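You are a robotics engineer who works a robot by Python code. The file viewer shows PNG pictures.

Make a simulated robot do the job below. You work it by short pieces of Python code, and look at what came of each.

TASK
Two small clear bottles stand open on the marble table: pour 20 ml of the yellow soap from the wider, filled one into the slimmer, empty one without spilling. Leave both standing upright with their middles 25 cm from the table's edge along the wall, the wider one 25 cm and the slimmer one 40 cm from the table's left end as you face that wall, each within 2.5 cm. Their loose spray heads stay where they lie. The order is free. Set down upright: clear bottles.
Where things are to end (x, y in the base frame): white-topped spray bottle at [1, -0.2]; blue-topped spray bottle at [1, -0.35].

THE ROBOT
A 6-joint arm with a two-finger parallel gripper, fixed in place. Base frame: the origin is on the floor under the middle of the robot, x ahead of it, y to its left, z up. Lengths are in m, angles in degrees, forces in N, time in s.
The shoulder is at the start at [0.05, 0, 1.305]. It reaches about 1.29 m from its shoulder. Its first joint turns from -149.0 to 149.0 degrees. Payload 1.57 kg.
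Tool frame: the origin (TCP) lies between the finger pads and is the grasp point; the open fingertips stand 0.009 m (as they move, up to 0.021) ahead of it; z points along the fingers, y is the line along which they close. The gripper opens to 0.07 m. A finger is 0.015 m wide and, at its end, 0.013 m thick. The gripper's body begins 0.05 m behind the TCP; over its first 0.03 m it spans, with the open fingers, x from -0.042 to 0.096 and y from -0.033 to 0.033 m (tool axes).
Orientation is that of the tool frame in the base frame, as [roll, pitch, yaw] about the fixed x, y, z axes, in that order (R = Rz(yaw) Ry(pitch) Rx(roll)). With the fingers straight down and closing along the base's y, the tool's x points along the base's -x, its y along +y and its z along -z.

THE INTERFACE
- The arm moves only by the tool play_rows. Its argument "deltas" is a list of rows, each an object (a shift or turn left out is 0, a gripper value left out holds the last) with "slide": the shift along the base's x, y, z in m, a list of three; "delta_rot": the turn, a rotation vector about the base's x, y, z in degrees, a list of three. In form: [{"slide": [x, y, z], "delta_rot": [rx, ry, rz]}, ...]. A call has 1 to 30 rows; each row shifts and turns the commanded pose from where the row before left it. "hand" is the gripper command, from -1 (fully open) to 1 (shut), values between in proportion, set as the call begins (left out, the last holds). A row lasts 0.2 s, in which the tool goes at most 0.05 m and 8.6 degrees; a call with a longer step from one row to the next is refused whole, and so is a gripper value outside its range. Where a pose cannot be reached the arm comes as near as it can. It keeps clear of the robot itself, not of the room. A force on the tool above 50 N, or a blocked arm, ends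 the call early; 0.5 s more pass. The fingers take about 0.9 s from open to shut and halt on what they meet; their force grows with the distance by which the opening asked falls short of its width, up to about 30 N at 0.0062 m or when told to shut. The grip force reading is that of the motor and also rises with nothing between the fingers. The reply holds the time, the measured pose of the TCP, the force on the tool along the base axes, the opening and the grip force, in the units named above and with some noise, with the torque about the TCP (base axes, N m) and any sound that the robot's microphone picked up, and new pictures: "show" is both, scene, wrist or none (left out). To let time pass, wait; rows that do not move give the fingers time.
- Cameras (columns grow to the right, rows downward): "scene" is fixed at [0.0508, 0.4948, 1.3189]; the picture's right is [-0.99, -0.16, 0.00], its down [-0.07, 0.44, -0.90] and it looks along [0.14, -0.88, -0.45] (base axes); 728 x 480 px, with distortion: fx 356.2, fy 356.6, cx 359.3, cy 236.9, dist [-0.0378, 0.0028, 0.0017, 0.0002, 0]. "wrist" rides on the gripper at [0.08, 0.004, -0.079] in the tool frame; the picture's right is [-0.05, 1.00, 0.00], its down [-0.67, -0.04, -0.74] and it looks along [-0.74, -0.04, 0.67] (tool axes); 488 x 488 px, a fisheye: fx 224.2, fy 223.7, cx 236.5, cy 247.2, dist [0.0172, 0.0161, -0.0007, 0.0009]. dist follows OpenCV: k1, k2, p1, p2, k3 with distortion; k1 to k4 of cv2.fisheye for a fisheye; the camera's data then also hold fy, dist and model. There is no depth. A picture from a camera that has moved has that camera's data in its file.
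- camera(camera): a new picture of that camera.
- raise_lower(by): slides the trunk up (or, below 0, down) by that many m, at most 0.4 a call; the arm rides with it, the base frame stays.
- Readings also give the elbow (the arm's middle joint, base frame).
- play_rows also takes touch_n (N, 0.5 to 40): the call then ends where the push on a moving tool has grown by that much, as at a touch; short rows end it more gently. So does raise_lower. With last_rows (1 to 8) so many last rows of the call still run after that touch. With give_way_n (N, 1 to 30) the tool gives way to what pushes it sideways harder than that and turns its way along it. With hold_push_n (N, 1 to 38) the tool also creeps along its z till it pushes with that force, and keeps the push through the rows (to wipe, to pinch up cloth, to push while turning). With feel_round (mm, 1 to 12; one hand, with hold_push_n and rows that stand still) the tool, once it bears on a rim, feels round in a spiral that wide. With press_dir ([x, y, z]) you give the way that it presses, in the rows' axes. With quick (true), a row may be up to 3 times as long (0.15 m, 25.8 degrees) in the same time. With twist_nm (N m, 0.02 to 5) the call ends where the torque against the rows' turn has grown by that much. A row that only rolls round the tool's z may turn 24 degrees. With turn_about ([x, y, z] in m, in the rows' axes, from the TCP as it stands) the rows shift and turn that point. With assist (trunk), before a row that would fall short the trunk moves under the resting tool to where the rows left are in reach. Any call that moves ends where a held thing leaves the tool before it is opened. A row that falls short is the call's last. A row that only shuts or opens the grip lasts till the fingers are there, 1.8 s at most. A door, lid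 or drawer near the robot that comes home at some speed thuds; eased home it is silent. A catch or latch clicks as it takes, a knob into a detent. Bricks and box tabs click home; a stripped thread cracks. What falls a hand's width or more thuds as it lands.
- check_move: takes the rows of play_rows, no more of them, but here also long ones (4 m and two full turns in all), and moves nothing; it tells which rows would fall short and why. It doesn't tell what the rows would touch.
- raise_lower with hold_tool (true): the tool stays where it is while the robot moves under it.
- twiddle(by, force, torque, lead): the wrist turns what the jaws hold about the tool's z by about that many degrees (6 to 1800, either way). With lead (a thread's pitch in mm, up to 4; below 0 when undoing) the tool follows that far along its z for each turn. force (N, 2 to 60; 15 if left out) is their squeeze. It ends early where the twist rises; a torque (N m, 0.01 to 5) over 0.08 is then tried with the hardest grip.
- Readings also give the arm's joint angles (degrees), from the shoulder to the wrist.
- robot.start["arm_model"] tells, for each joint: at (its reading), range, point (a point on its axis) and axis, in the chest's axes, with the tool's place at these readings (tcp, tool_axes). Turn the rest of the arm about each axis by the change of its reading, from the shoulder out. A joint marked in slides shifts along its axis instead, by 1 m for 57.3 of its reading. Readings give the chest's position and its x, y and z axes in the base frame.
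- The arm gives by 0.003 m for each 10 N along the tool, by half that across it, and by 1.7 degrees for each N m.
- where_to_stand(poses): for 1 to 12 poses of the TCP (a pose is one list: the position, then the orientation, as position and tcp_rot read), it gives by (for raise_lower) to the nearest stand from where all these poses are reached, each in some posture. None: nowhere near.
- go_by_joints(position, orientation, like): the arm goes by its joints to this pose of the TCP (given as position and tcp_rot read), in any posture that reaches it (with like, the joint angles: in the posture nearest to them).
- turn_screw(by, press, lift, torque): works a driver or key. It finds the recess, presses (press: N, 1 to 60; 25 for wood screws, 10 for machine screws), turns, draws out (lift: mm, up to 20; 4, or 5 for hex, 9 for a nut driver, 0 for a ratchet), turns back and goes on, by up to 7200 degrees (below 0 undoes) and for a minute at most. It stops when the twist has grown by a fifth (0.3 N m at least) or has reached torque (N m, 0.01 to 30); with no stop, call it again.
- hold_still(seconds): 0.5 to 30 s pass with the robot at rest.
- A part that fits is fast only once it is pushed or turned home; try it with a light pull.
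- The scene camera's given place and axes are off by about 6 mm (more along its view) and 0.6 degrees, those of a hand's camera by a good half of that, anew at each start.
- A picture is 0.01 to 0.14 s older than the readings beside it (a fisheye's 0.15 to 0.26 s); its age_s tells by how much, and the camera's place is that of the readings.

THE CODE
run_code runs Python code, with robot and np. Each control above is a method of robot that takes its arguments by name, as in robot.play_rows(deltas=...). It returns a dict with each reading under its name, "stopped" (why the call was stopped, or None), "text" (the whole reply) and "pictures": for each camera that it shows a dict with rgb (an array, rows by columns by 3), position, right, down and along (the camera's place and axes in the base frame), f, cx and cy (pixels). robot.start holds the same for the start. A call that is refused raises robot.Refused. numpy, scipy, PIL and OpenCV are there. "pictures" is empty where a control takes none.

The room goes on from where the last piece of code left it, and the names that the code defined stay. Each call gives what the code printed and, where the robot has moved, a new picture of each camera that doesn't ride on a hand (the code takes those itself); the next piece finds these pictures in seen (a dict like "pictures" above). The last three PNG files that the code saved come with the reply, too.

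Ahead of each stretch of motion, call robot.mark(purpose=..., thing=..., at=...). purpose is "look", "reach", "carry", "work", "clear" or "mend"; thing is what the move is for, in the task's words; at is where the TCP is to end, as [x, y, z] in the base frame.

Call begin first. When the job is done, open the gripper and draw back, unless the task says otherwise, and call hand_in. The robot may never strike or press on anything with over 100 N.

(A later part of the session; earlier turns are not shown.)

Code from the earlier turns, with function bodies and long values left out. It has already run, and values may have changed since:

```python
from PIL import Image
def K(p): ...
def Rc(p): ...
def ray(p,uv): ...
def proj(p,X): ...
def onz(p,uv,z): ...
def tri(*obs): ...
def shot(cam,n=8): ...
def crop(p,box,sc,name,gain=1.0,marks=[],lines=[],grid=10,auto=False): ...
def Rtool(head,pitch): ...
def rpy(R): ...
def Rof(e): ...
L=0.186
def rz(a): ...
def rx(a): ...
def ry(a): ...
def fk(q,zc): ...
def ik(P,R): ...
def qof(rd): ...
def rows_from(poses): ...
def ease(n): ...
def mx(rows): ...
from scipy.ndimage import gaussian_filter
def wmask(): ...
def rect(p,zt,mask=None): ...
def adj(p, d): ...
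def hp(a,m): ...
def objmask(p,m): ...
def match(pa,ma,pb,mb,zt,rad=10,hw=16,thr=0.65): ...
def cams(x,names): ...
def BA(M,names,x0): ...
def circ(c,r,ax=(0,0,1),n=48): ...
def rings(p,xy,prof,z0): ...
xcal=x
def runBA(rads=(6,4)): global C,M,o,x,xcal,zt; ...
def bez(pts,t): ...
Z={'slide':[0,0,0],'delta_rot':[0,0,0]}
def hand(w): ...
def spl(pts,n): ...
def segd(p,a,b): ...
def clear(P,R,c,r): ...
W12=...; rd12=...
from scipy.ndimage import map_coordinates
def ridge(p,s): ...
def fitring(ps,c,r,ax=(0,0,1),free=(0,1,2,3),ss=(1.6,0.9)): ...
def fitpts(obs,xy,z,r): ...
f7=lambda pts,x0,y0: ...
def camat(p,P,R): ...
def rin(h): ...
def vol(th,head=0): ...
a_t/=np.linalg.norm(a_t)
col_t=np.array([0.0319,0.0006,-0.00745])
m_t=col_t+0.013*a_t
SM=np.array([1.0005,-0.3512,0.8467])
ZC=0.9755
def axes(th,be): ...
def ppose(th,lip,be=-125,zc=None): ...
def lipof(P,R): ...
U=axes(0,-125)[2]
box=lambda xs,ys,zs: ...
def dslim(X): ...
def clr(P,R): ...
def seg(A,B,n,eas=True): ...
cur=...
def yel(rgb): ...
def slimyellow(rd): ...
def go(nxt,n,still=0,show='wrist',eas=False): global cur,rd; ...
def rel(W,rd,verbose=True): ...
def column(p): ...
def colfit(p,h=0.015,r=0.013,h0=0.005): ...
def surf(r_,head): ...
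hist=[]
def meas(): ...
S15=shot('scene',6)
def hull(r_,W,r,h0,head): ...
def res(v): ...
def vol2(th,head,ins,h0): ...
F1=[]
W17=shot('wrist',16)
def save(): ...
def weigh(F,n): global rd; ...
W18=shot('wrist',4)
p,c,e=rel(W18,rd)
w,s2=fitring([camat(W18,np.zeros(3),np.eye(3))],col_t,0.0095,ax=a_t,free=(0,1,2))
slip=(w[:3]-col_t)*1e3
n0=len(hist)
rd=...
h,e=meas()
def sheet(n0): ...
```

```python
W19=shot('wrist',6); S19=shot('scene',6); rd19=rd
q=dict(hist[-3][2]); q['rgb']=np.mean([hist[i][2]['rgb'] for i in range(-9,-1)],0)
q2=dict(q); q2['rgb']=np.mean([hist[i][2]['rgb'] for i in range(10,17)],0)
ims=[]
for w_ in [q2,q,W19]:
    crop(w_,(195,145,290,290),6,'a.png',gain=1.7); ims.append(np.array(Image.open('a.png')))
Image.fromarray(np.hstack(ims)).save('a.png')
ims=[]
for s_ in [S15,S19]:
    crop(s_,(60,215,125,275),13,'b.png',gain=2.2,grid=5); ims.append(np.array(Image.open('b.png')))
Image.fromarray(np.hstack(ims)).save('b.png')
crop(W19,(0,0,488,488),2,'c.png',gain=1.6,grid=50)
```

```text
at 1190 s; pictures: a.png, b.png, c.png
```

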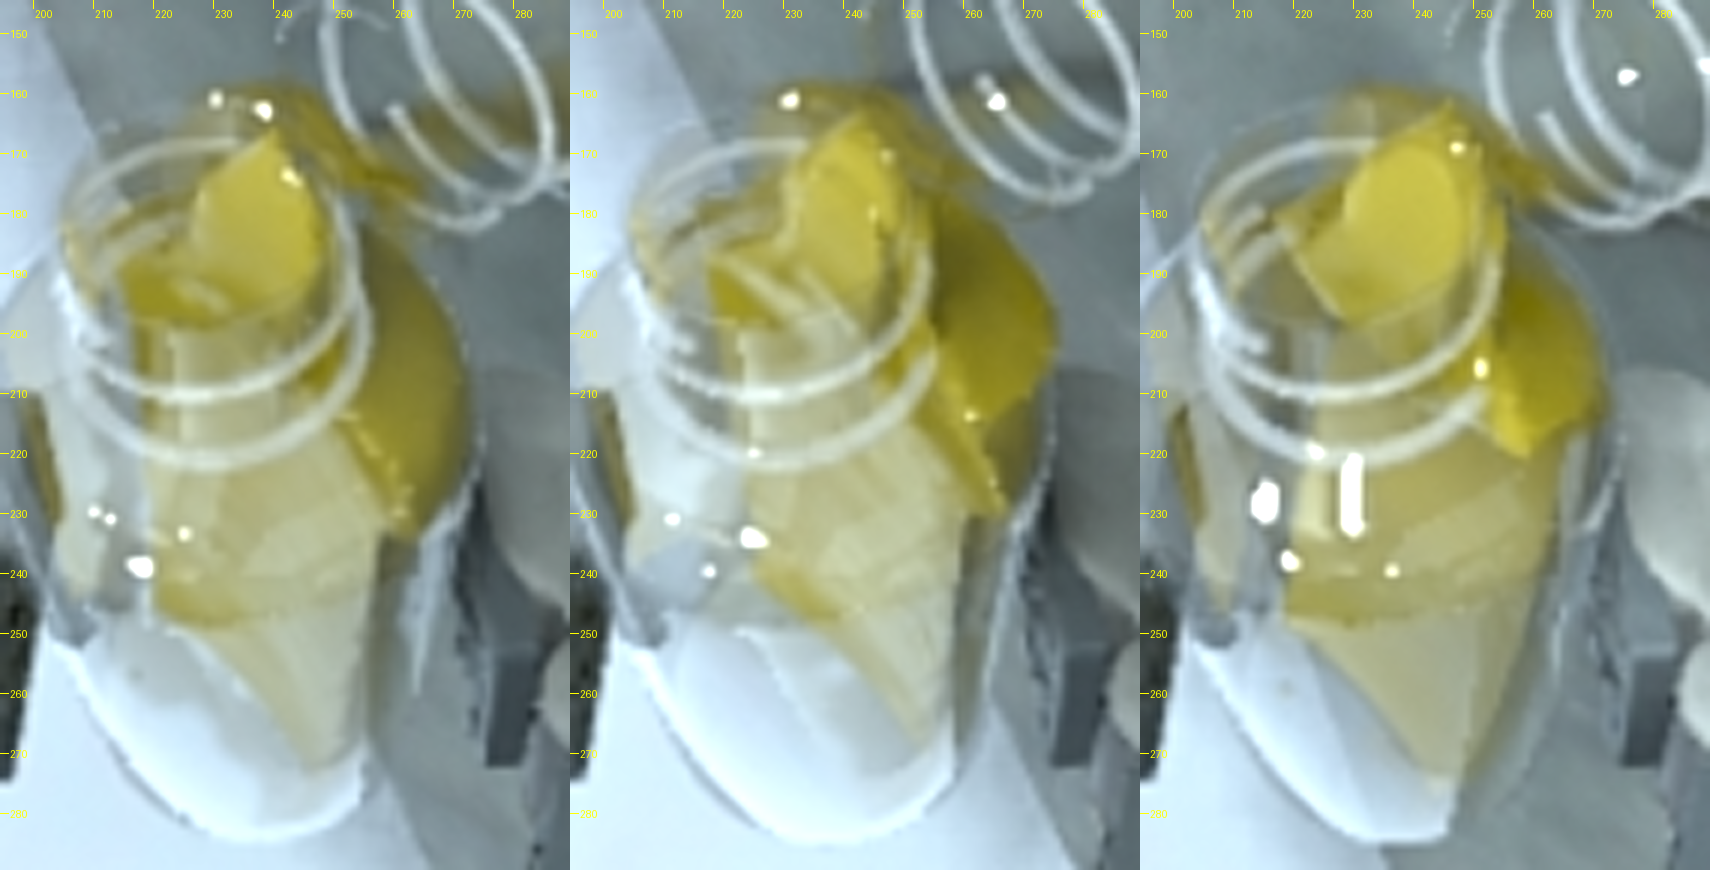

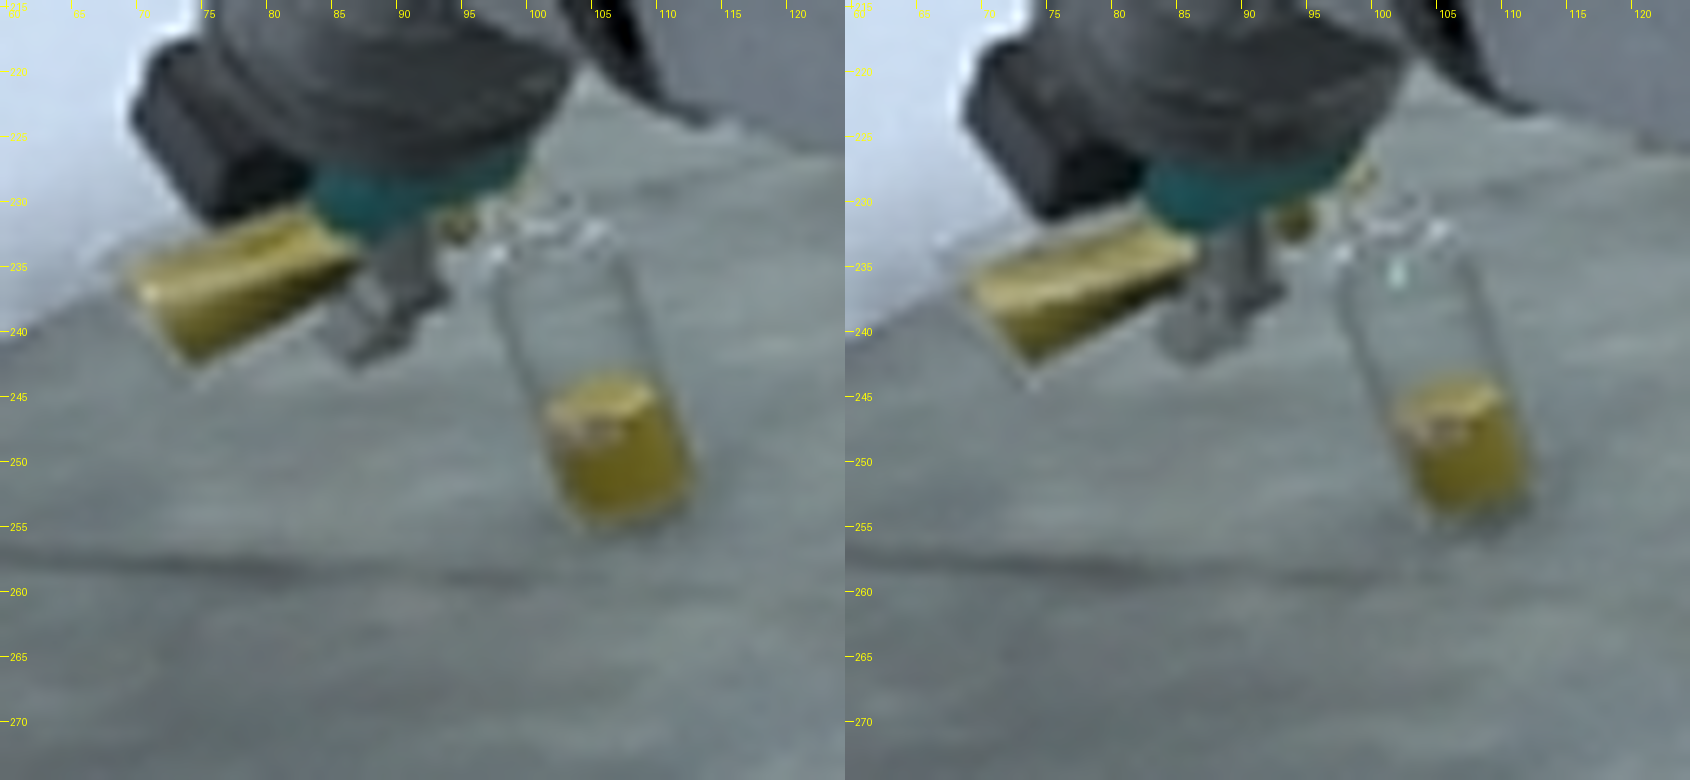

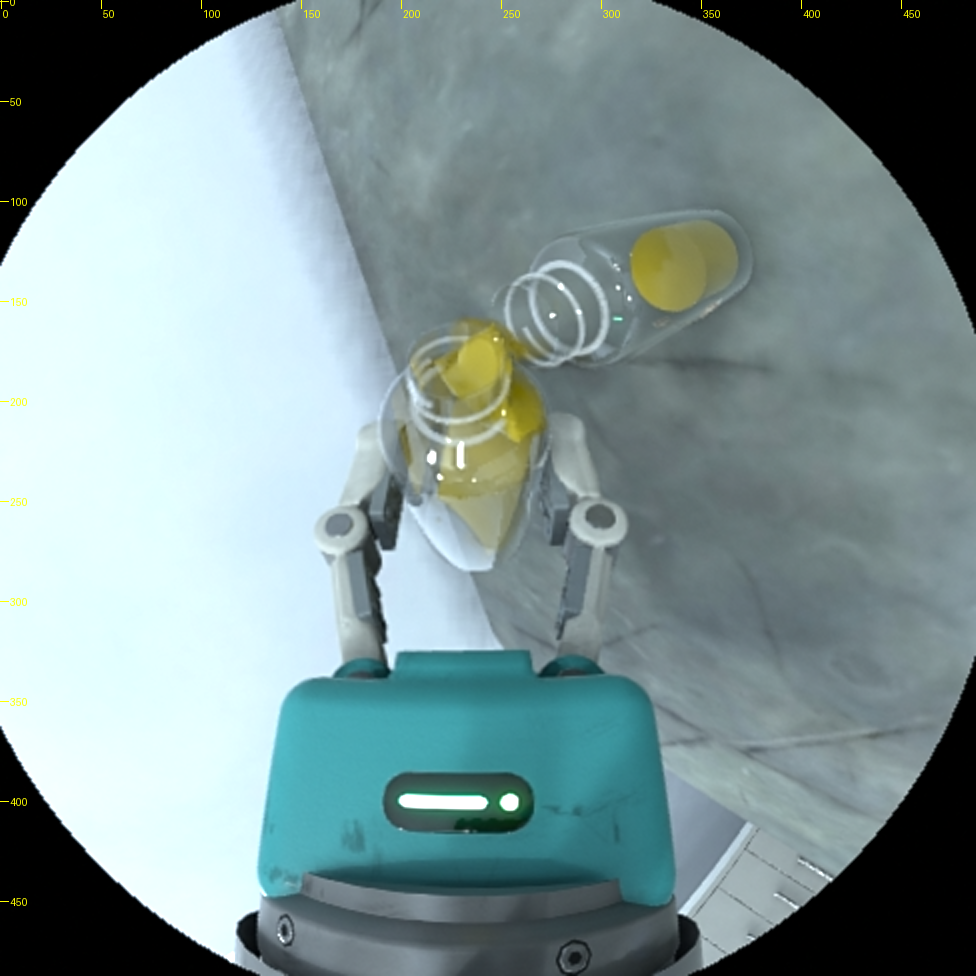

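```python
ims=[]
for w_ in [W17,W18]+[hist[n0+i][2] for i in (0,1,2,3,4,6,8,10)]:
    crop(w_,(205,150,285,285),5,'a.png',gain=1.7); ims.append(np.array(Image.open('a.png')))
Image.fromarray(np.vstack([np.hstack(ims[:3]),np.hstack(ims[3:6])])).save('a.png')
Image.fromarray(np.vstack([np.hstack(ims[6:9]),np.hstack(ims[9:])])).save('b.png')
```

```text
Traceback (most recent call last):
  File "code54", line 6, in <module>
    Image.fromarray(np.vstack([np.hstack(ims[6:9]),np.hstack(ims[9:])])).save('b.png')
                    ~~~~~~~~~^^^^^^^^^^^^^^^^^^^^^^^^^^^^^^^^^^^^^^^^^^
ValueError: all the input array dimensions except for the concatenation axis must match exactly, but along dimension 1, the array at index 0 has size 1200 and the array at index 1 has size 400
at 1190 s; pictures: a.png
```

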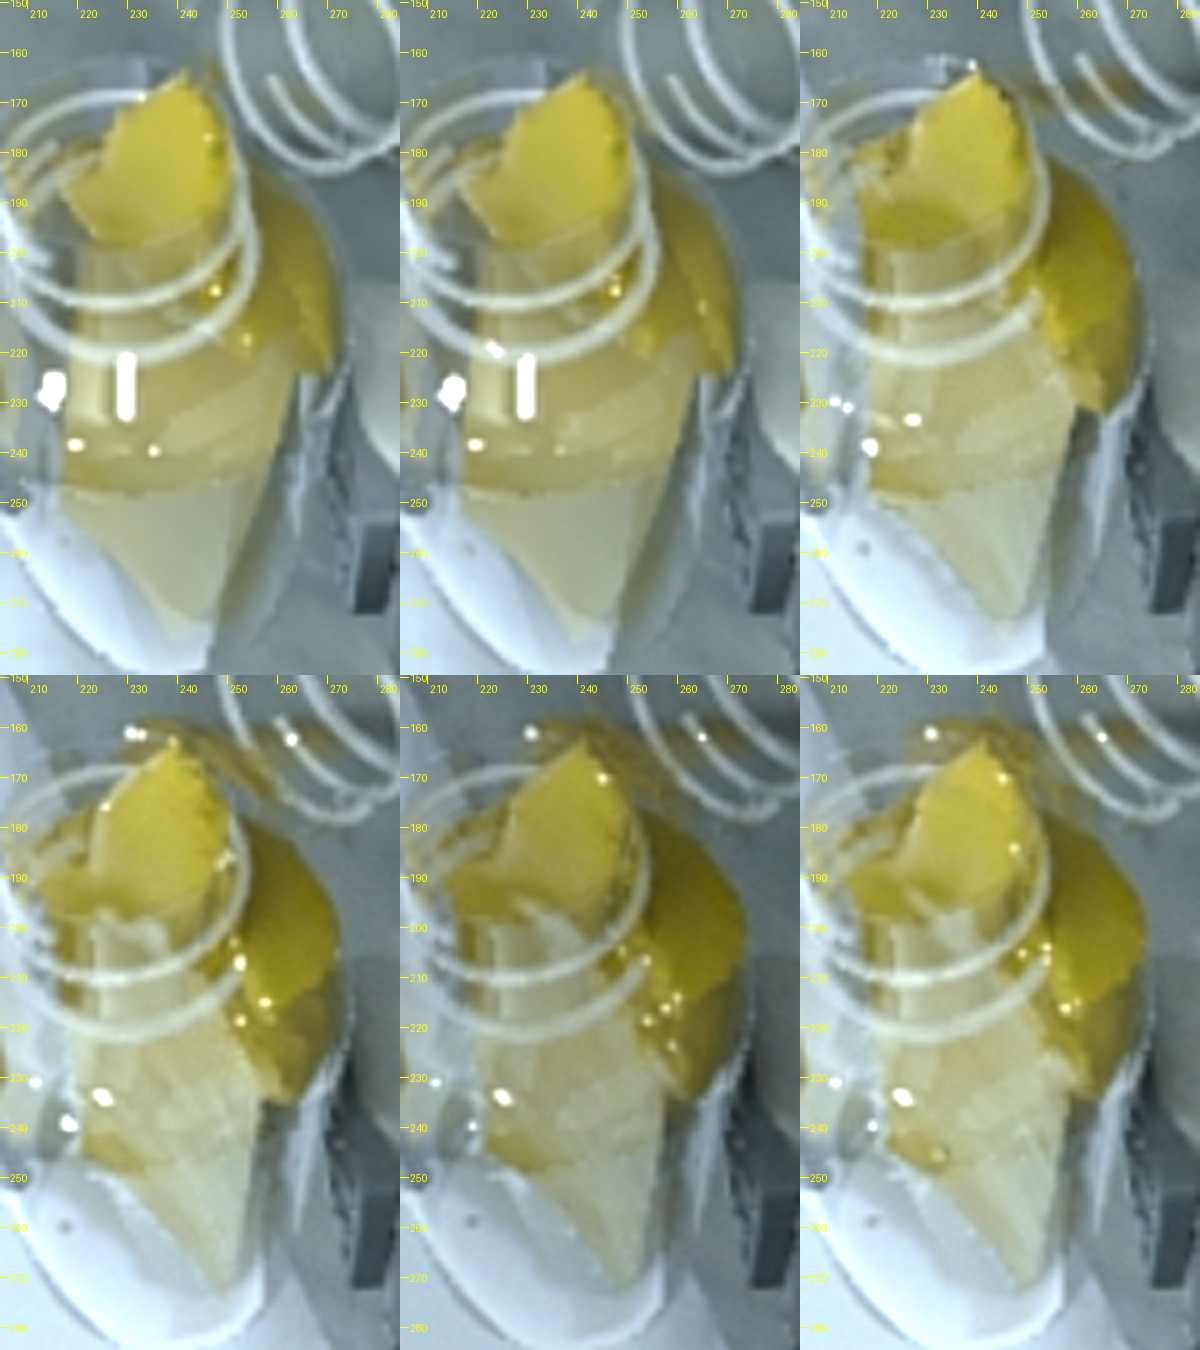

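```python
F2=[]; weigh(F2,4)
W20=shot('wrist',4); S20=shot('scene',4); rd20=rd; p,c,e=rel(W20,rd); print(colfit(p))
ims=[]
for w_ in [W18,W19,W20]:
    crop(w_,(195,145,290,290),6,'a.png',gain=1.7); ims.append(np.array(Image.open('a.png')))
Image.fromarray(np.hstack(ims)).save('a.png')
crop(W20,(130,60,430,340),4,'b.png',gain=1.5,grid=20)
```

```text
1313.6 [-0.35 -0.3  -0.34 -0.37] n 4 mean [-0.0075 -0.0025 -0.34  ] sd [0.013 0.044 0.029] grip 0.0356 13.3 207
t 1313.6 tilt 76.33 lip-mouth [0.6 0.9 8.5] 14.9
(array([11.59, 29.77]), np.float64(0.26), array([11.36,  4.03]), np.float64(0.13))
at 1316 s; pictures: scene, a.png, b.png
```

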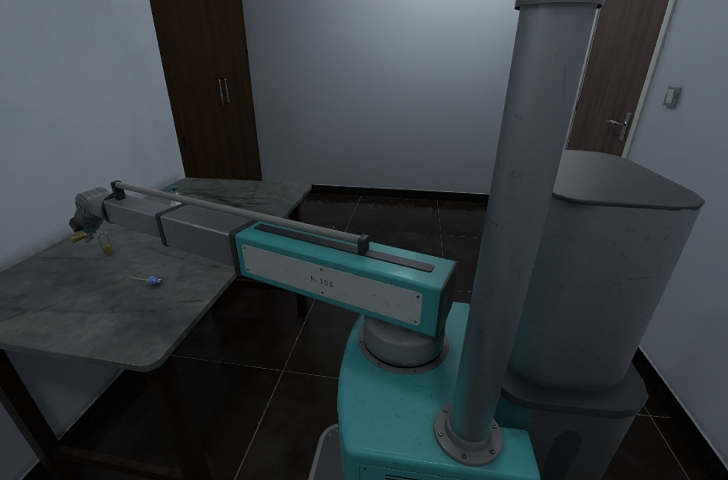

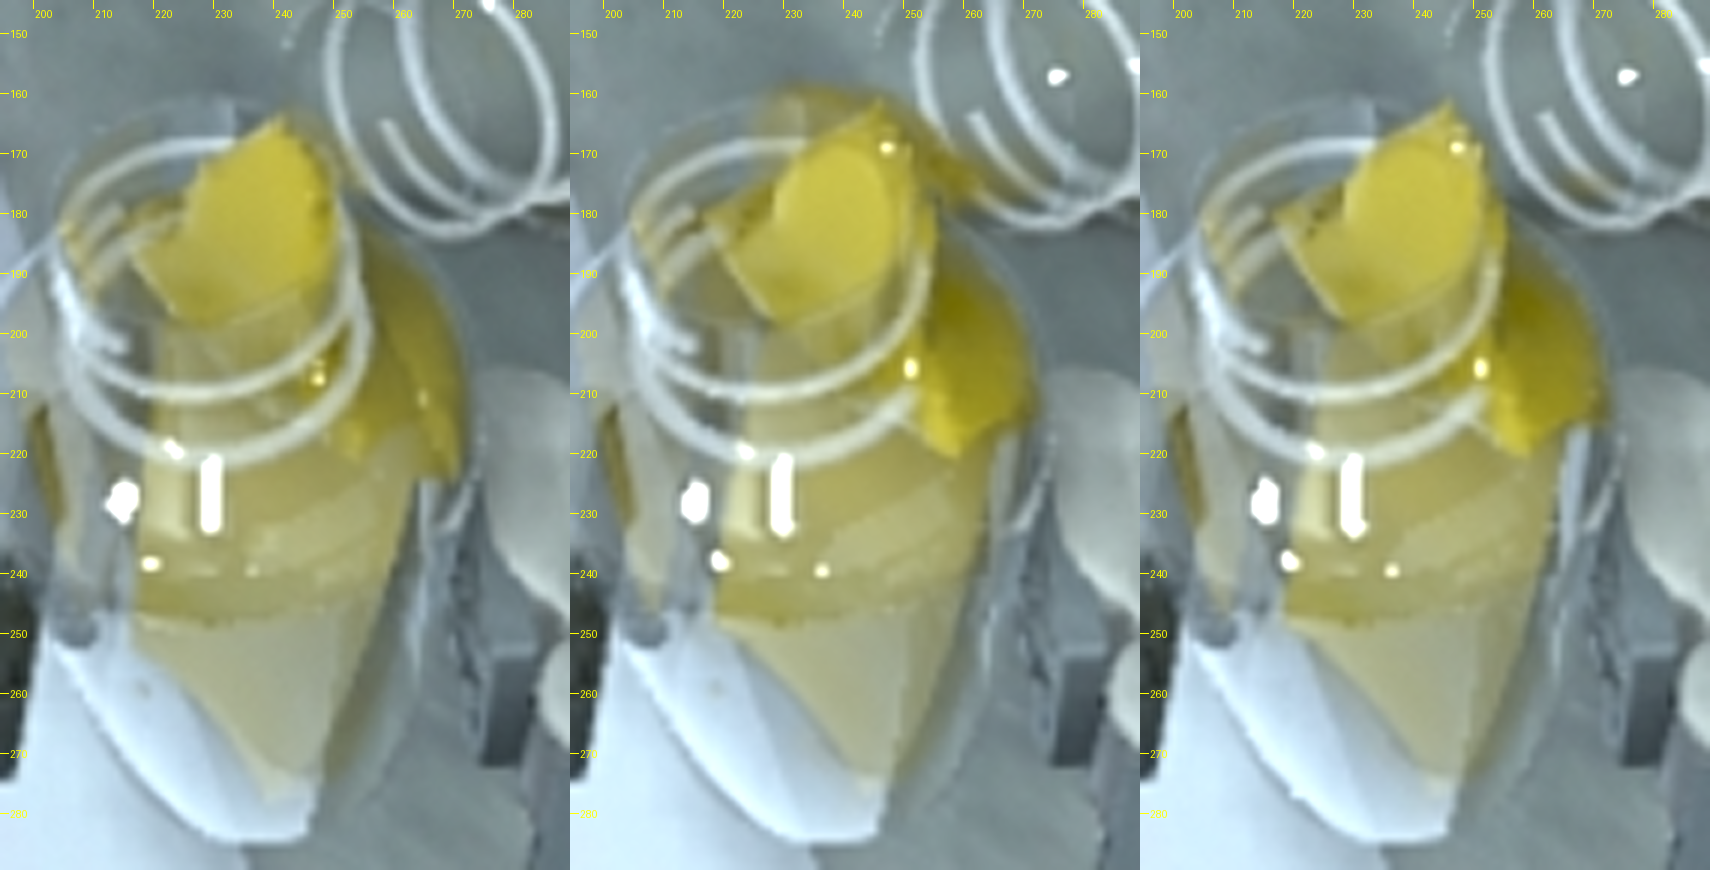

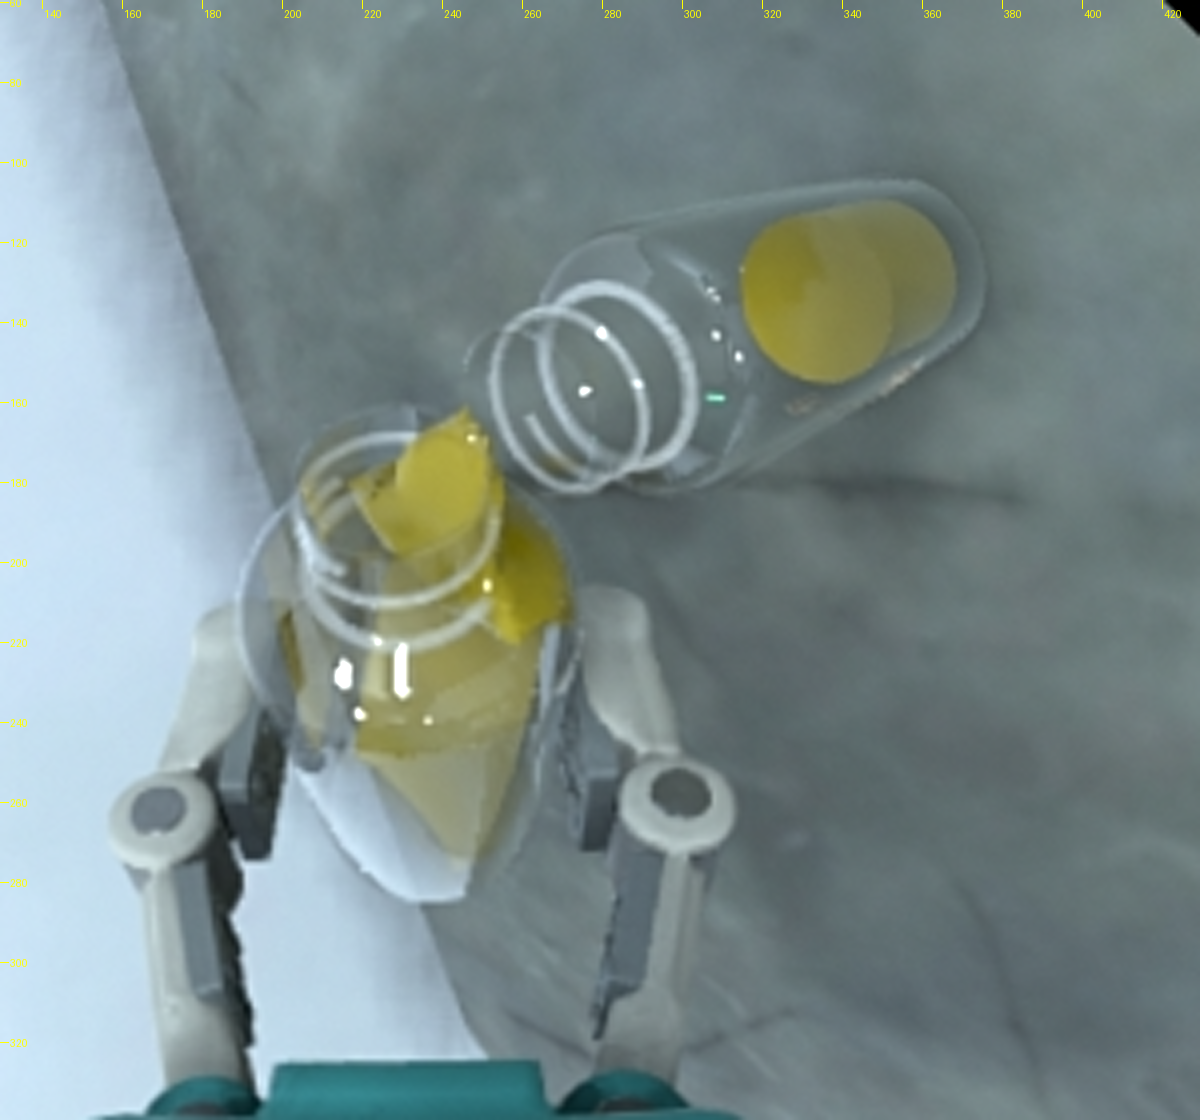

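```python
robot.mark(purpose='carry',thing='wider clear bottle with yellow soap',at=[0.997,-0.198,0.802])
mid=np.array([68,-1,0,12.5]); end=np.array([50,-14,0,34.])
poses=seg(cur,mid,3,False)+seg(mid,end,6,False)[1:]; print([clr(*q) for q in poses])
rows=rows_from(poses)+[Z]*4; print(robot.check_move(deltas=rows)['text'])
rd=robot.play_rows(deltas=rows,show='wrist'); cur=end; print(rd['text']); rdA=rd
rd=robot.hold_still(seconds=3); rd21=rd
W21=shot('wrist',6); S21=shot('scene',6); p,c,e=rel(W21,rd); print(colfit(p))
crop(rdA['pictures']['wrist'],(150,80,430,320),4,'a.png',gain=1.5,grid=20)
crop(W21,(150,80,430,320),4,'b.png',gain=1.5,grid=20)
crop(S21,(60,215,125,275),13,'c.png',gain=2.2,grid=5)
```

```text
[(np.float64(0.0017), np.float64(0.0198)), (np.float64(0.0028), np.float64(0.0188)), (np.float64(0.0035), np.float64(0.0177)), (np.float64(0.0037), np.float64(0.0165)), (np.float64(0.0057), np.float64(0.0162)), (np.float64(0.0082), np.float64(0.0159)), (np.float64(0.0107), np.float64(0.0154)), (np.float64(0.0135), np.float64(0.015)), (np.float64(0.0159), np.float64(0.0145)), (np.float64(0.0185), np.float64(0.0139))]
every row is in reach
t: 1319.7
position: [1.0283, -0.3032, 0.8586]
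tcp_rot: [-134.8, -26.9, -106.1]
wrist_force: [0.7, -0.2, -0.5]
mean force: [-0.41, -0.24, -0.25]
moment: [0.03, 0.0, -0.02]
gripper_width: 0.0356
finger_force: 13.2
joint angles: [13.6, 0.0, 12.1, 11.6, -29.1, -46.0, -86.8]
elbow: [0.8213, -0.187, 0.9763]
joints allow a turn about the tool's z of: [260.0, -80.0]
trunk travel left (down, up): [-0.471, 0.499]
chest position: [-0.0002, -0.0003, 0.9746]
chest axes: [[1.0, 0.0, -0.0002], [0.0, 1.0, 0.0], [0.0002, 0.0, 1.0]]
t 1322.7 tilt 50.02 lip-mouth [-14.2  -0.1  32.6] 13.4
(array([11.63, 30.36]), np.float64(0.17), array([11.54,  5.86]), np.float64(0.04))
at 1323 s; pictures: scene, a.png, b.png, c.png
```

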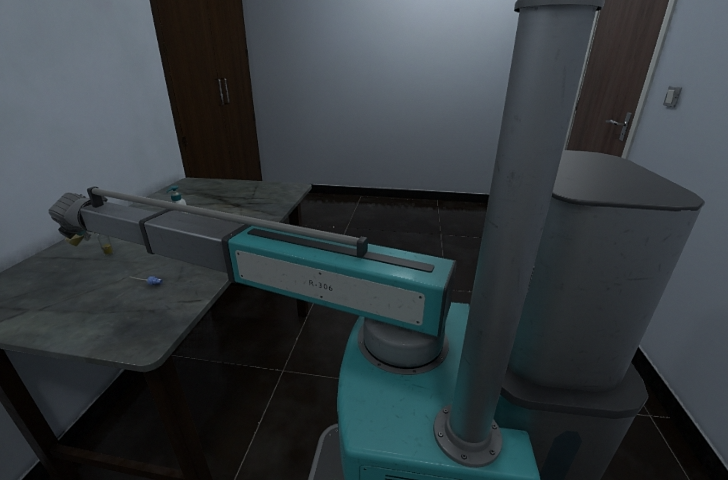

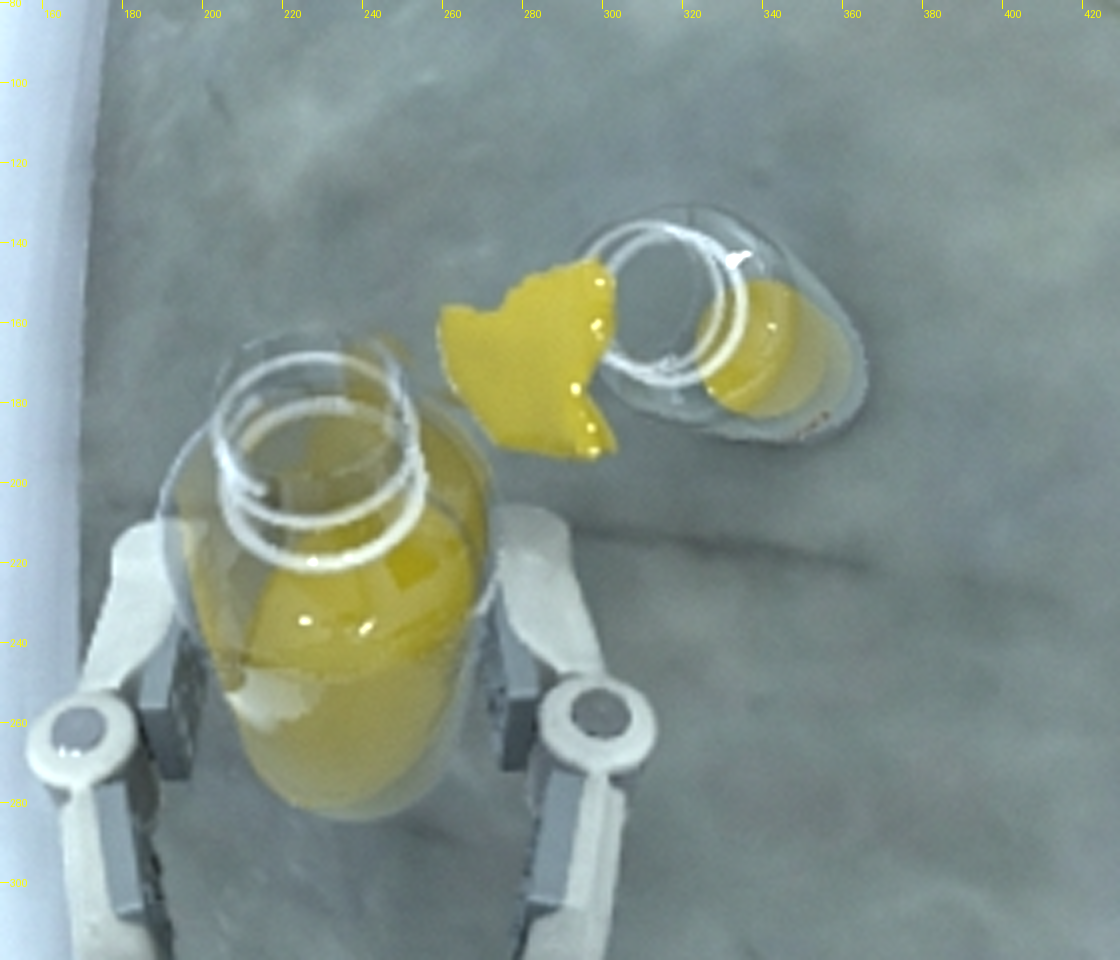

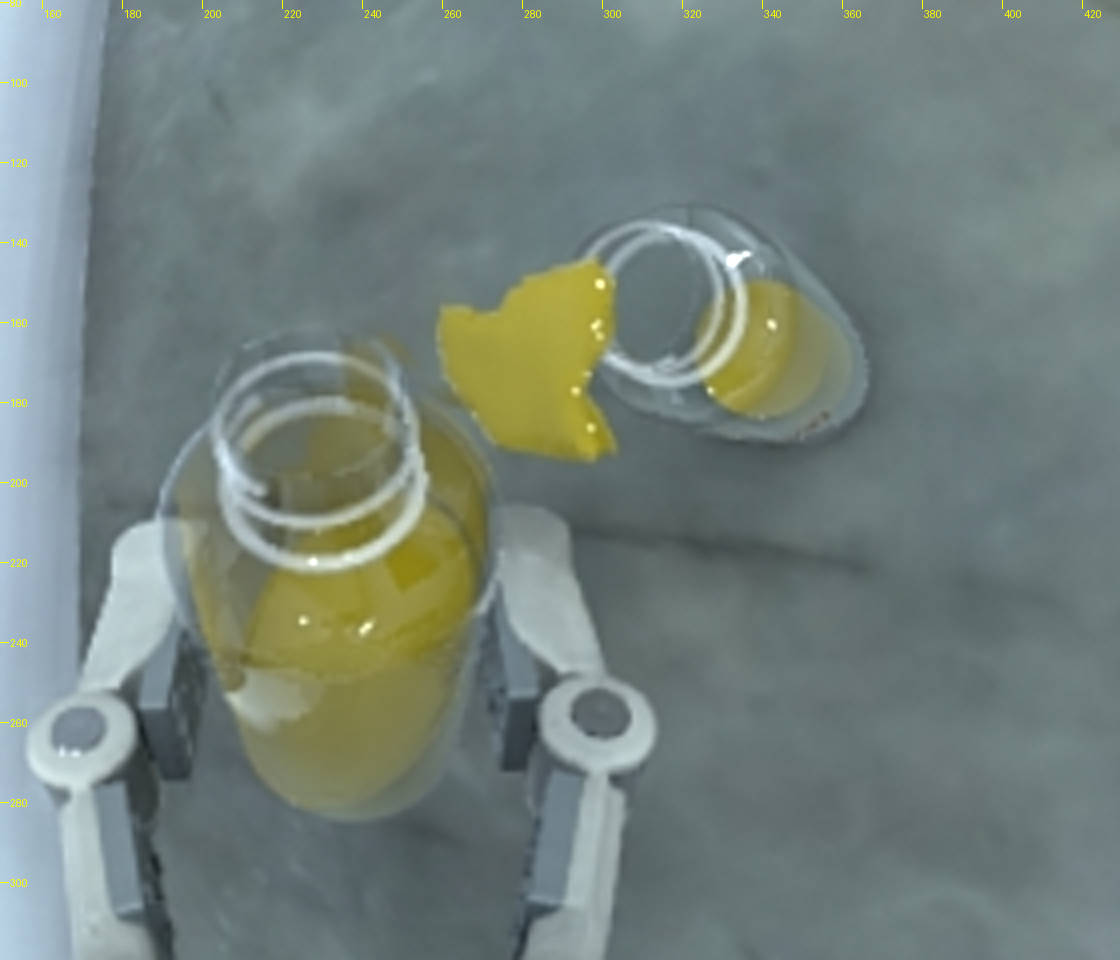

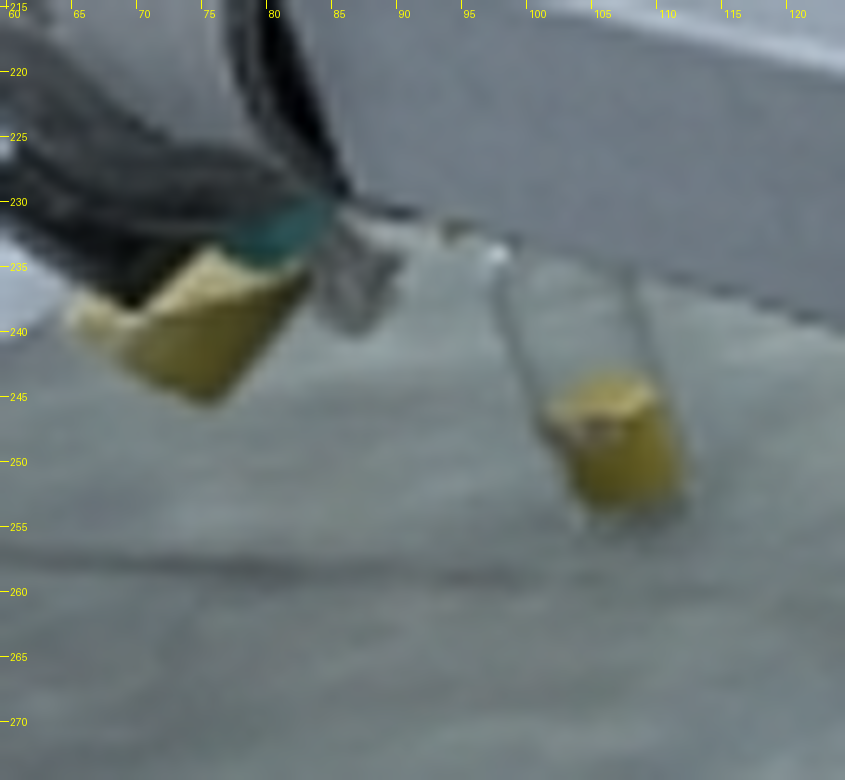

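```python
Rf=Rtool(-25,20.33); base_t=m_t-0.0857*a_t
Pf=np.array([1.0,-0.2,0])-Rf@base_t; Pf[2]=ZC+L*Rf[2,2]
Pa,Ra=seg(cur,cur,1)[0]; qa=ik(Pa,Ra)[0]; qb=ik(Pf,Rf)[0]; print(qa,qb,Pf,Rf@a_t)
poses=[fk(qa+(qb-qa)*t,ZC) for t in ease(12)]; print([clr(*q) for q in poses])
rows=rows_from(poses)+[Z]*2; print(mx(rows),robot.check_move(deltas=rows)['text'])
if min(min(clr(*q)) for q in poses)>0.012:
    robot.mark(purpose='carry',thing='wider clear bottle with yellow soap',at=[float(Pf[0]),float(Pf[1]),0.802])
    rd=robot.play_rows(deltas=rows); print(rd['text']); Pc=Pf.copy()
    rd=robot.hold_still(seconds=2); rd22=rd
    W22=shot('wrist',12); S22=shot('scene',12)
    crop(W22,(0,0,488,488),2,'a.png',gain=1.4,grid=50)
    crop(W22,(180,145,285,290),7,'b.png',auto=True)
    ps=adj(S22,xcal[1:7]); crop(ps,(40,205,135,280),11,'c.png',gain=2.2,grid=5)
```

```text
[ 13.61331907   0.89423074 -29.20521038 -45.87555731 -86.80843004] [   8.93858487    0.7981629   -36.7497195   -25.69638264 -140.35211419] [ 0.99654192 -0.19772544  0.91087864] [ 2.04239597e-05 -9.52384882e-06  1.00000000e+00]
[(np.float64(0.0185), np.float64(0.0139)), (np.float64(0.0236), np.float64(0.0167)), (np.float64(0.0309), np.float64(0.0215)), (np.float64(0.0402), np.float64(0.0286)), (np.float64(0.0515), np.float64(0.0377)), (np.float64(0.0639), np.float64(0.0473)), (np.float64(0.0768), np.float64(0.0586)), (np.float64(0.0888), np.float64(0.0711)), (np.float64(0.0982), np.float64(0.0837)), (np.float64(0.1061), np.float64(0.0948)), (np.float64(0.1131), np.float64(0.1043)), (np.float64(0.1192), np.float64(0.1125)), (np.float64(0.124), np.float64(0.1189))]
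(np.float64(0.013244695194613014), np.float64(7.0225311110553)) every row is in reach
t: 1325.6
position: [0.9964, -0.1971, 0.911]
tcp_rot: [-179.7, -69.9, -25.1]
wrist_force: [-0.1, -0.3, -1.0]
mean force: [0.07, -0.13, -0.28]
moment: [0.0, -0.03, -0.04]
gripper_width: 0.0356
finger_force: 13.4
joint angles: [9.0, 0.0, 9.4, 8.9, -36.6, -25.5, -140.5]
elbow: [0.7396, -0.1055, 0.973]
joints allow a turn about the tool's z of: [310.0, -30.0]
trunk travel left (down, up): [-0.471, 0.499]
chest position: [0.0002, 0.0002, 0.9745]
chest axes: [[1.0, 0.0, -0.0001], [0.0, 1.0, 0.0], [0.0001, 0.0, 1.0]]
at 1328 s; pictures: scene, a.png, b.png, c.png
```

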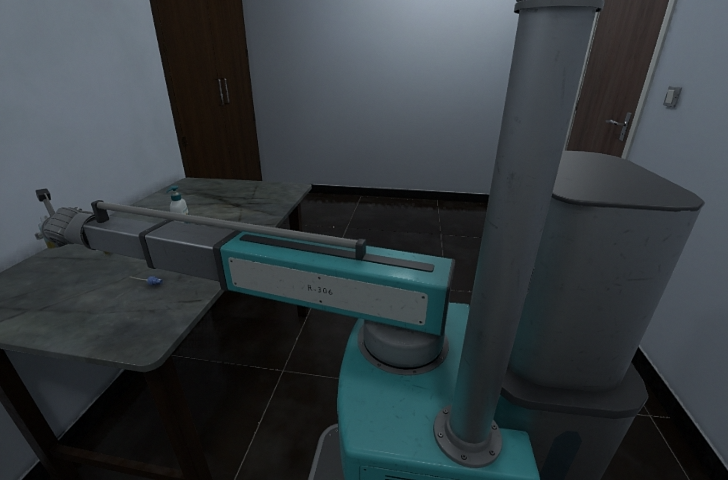

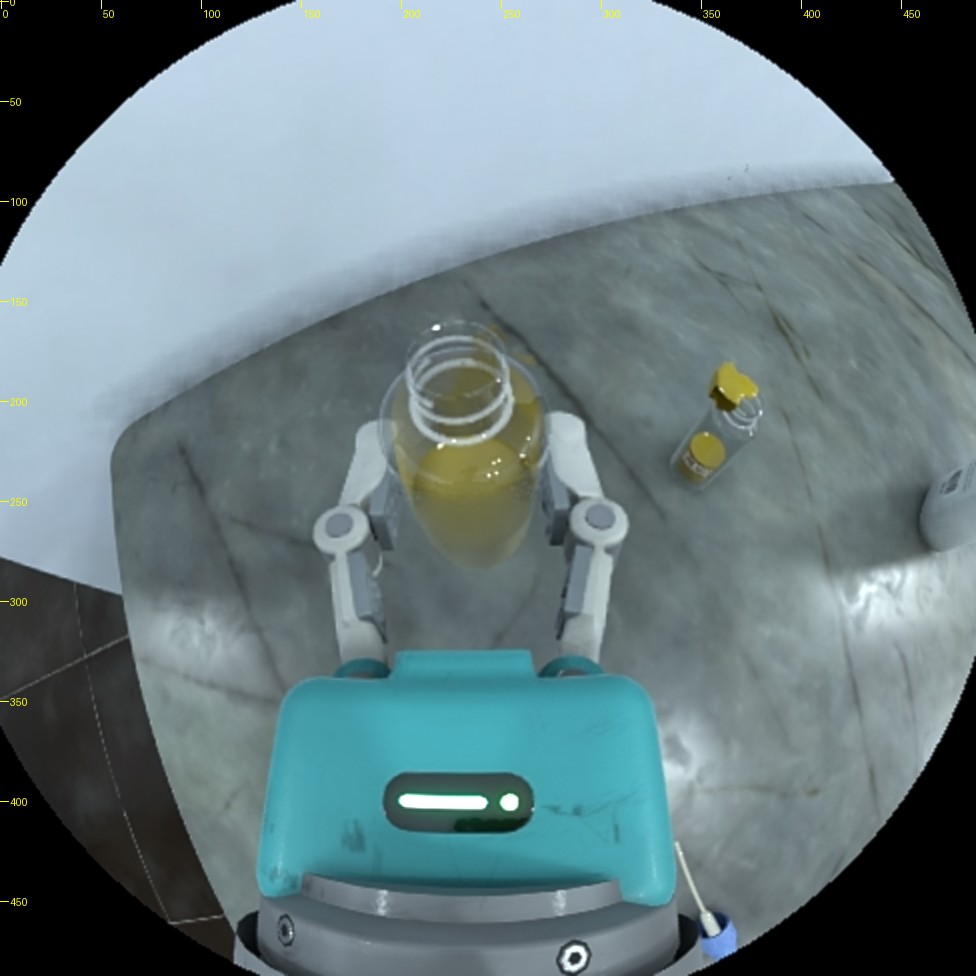

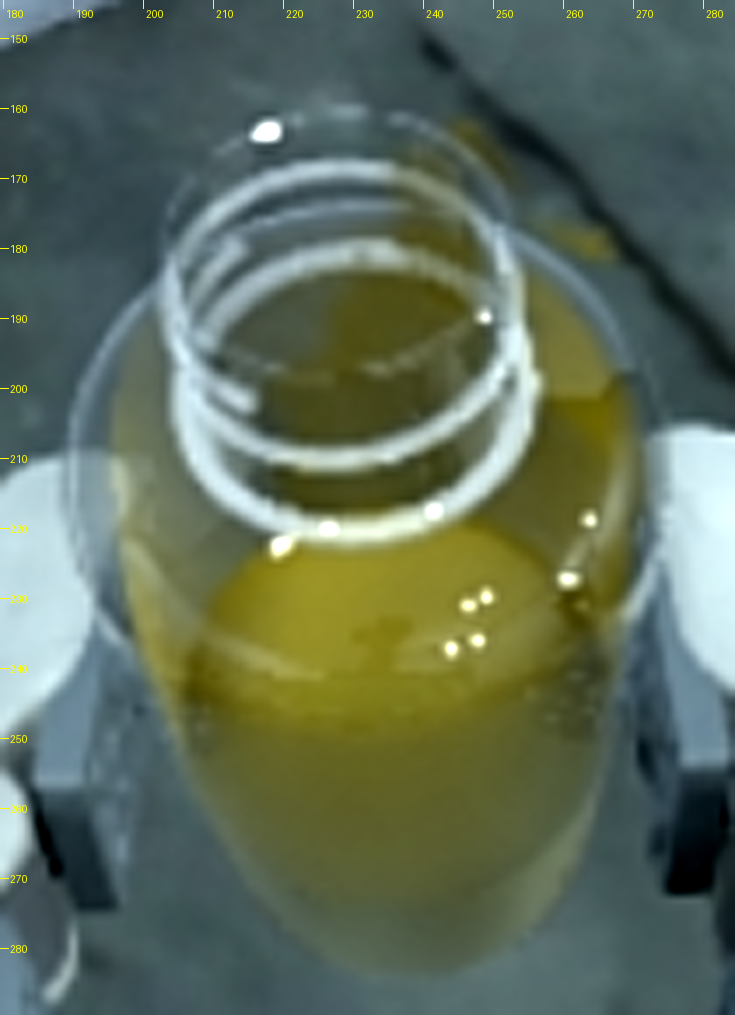

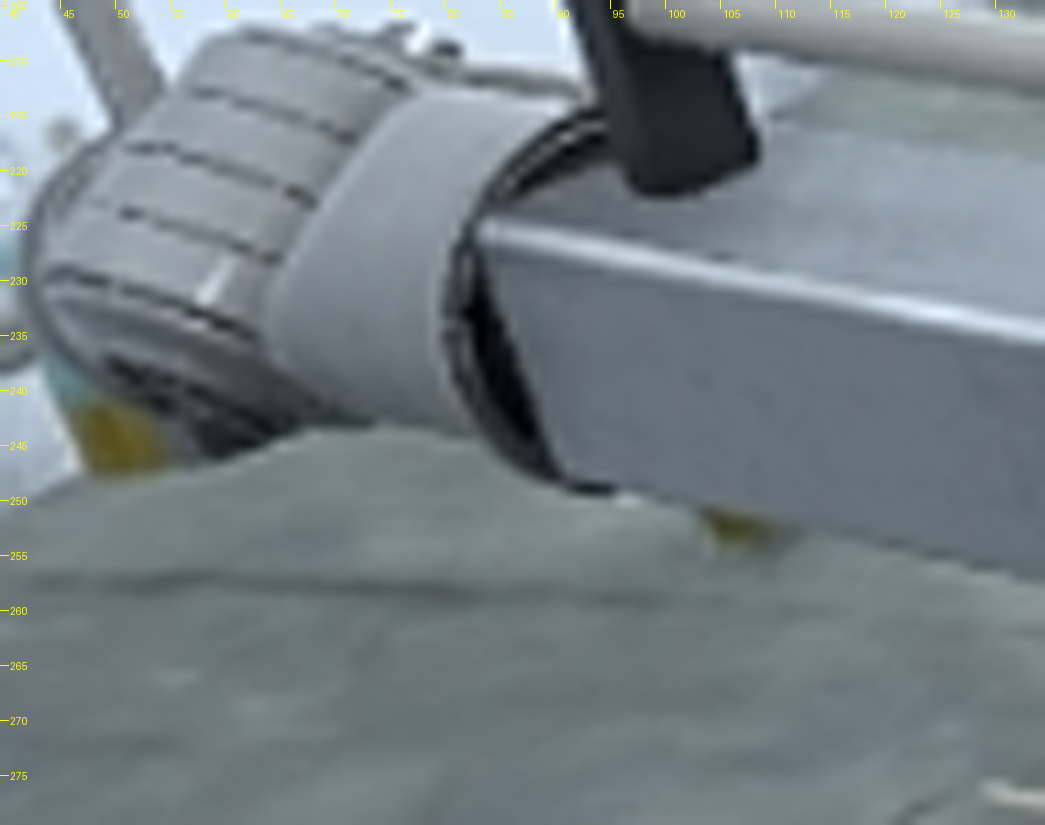

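```python
def widelevel(W,rd_):
    P=np.array(rd_['position']);R=Rof(rd_['tcp_rot']); p=camat(W,P,R); B=P+R@base_t
    g=gaussian_filter(W['rgb'][...,0],0.7); d=B[:2]-p['position'][:2]; a0=np.arctan2(d[1],d[0]); an=np.radians(np.r_[np.arange(-75,-24,3),np.arange(22,60,3)])
    def sc(h,r=0.01796):
        f=lambda rr:map_coordinates(g,proj(p,np.c_[B[0]+rr*np.cos(a0+an),B[1]+rr*np.sin(a0+an),np.full(len(an),B[2]+h)])[:,::-1].T,order=1)
        return np.median(f(r-0.0006)-f(r+0.0006))
    hs=np.arange(0.01,0.06,0.0002); v=np.array([sc(h) for h in hs]); pk=[(round(hs[i]*1e3,1),round(v[i],1)) for i in range(1,len(v)-1) if v[i]==v[max(i-8,0):i+8].max() and v[i]>4]
    return p,B,pk
p,B,pk=widelevel(W12,rd12); print('before',pk)
p,B,pk=widelevel(W22,rd22); print('now',pk)
hw_=max(pk,key=lambda t:t[1])[0]
crop(p,(180,145,285,290),7,'b.png',auto=True,lines=rings(p,B,[(0.01796,hw_*1e-3)],B[2]))
crop(W22,(315,170,395,260),11,'a.png',gain=1.6)
F3=[]; weigh(F3,4)
```

```text
before [(np.float64(51.6), np.float64(11.4))]
now []
Traceback (most recent call last):
  File "code58", line 12, in <module>
    hw_=max(pk,key=lambda t:t[1])[0]
        ~~~^^^^^^^^^^^^^^^^^^^^^^
ValueError: max() iterable argument is empty
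at 1328 s; pictures: none, as the robot has not moved
```

```python
p0,B0,_=widelevel(W12,rd12)
v,e=fitpts([(p0,f7([(380,327),(360,803),(115,520),(570,408),(200,750),(520,755),(260,355)],180,145))],B0[:2],B0[2]+0.05,0.018); print('before',(v[0]-B0[2])*1e3,v[1]*1e3,e)
pts=f7([(200,635),(240,580),(350,514),(480,530),(540,570),(590,630),(184,680)],180,145)
v,e=fitpts([(p,pts)],B[:2],B[2]+0.025,0.018); print('now',(v[0]-B[2])*1e3,v[1]*1e3,e)
for h in np.arange(0.02,0.032,0.002): print(round(h,3),(np.linalg.norm(onz(p,pts,B[2]+h)[:,:2]-B[:2],axis=1)*1e3).round(1))
q=dict(p); q['rgb']=np.repeat(((p['rgb'][...,0]-65)*5)[...,None],3,2)
crop(q,(190,200,280,290),9,'b.png',lines=rings(p,B,[(v[1],v[0]-B[2])],B[2]))
crop(W22,(315,170,395,260),11,'a.png',gain=1.6)
F3=[]; weigh(F3,4)
```

```text
before 52.57919436568359 18.123546877603037 [ 0.15  0.17  0.46 -0.96  0.38 -0.45  0.25]
now 26.5220910482864 17.476188814088577 [ 0.41  0.15  0.42 -0.44 -0.78 -0.37  0.6 ]
0.02 [20.3 20.7 21.6 20.3 19.3 18.8 19.9]
0.022 [19.5 19.7 20.5 19.3 18.5 18.2 19.3]
0.024 [18.8 18.8 19.3 18.3 17.7 17.7 18.7]
0.026 [18.1 17.9 18.2 17.3 16.9 17.2 18.2]
0.028 [17.4 17.  17.1 16.3 16.1 16.8 17.7]
0.03 [16.7 16.1 15.9 15.3 15.4 16.4 17.3]
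1447.6 [-0.32 -0.3  -0.37 -0.37] n 4 mean [ 0.0075 -0.0025 -0.34  ] sd [0.038 0.039 0.036] grip 0.0356 12.8 114
at 1448 s; pictures: scene, b.png, a.png
```

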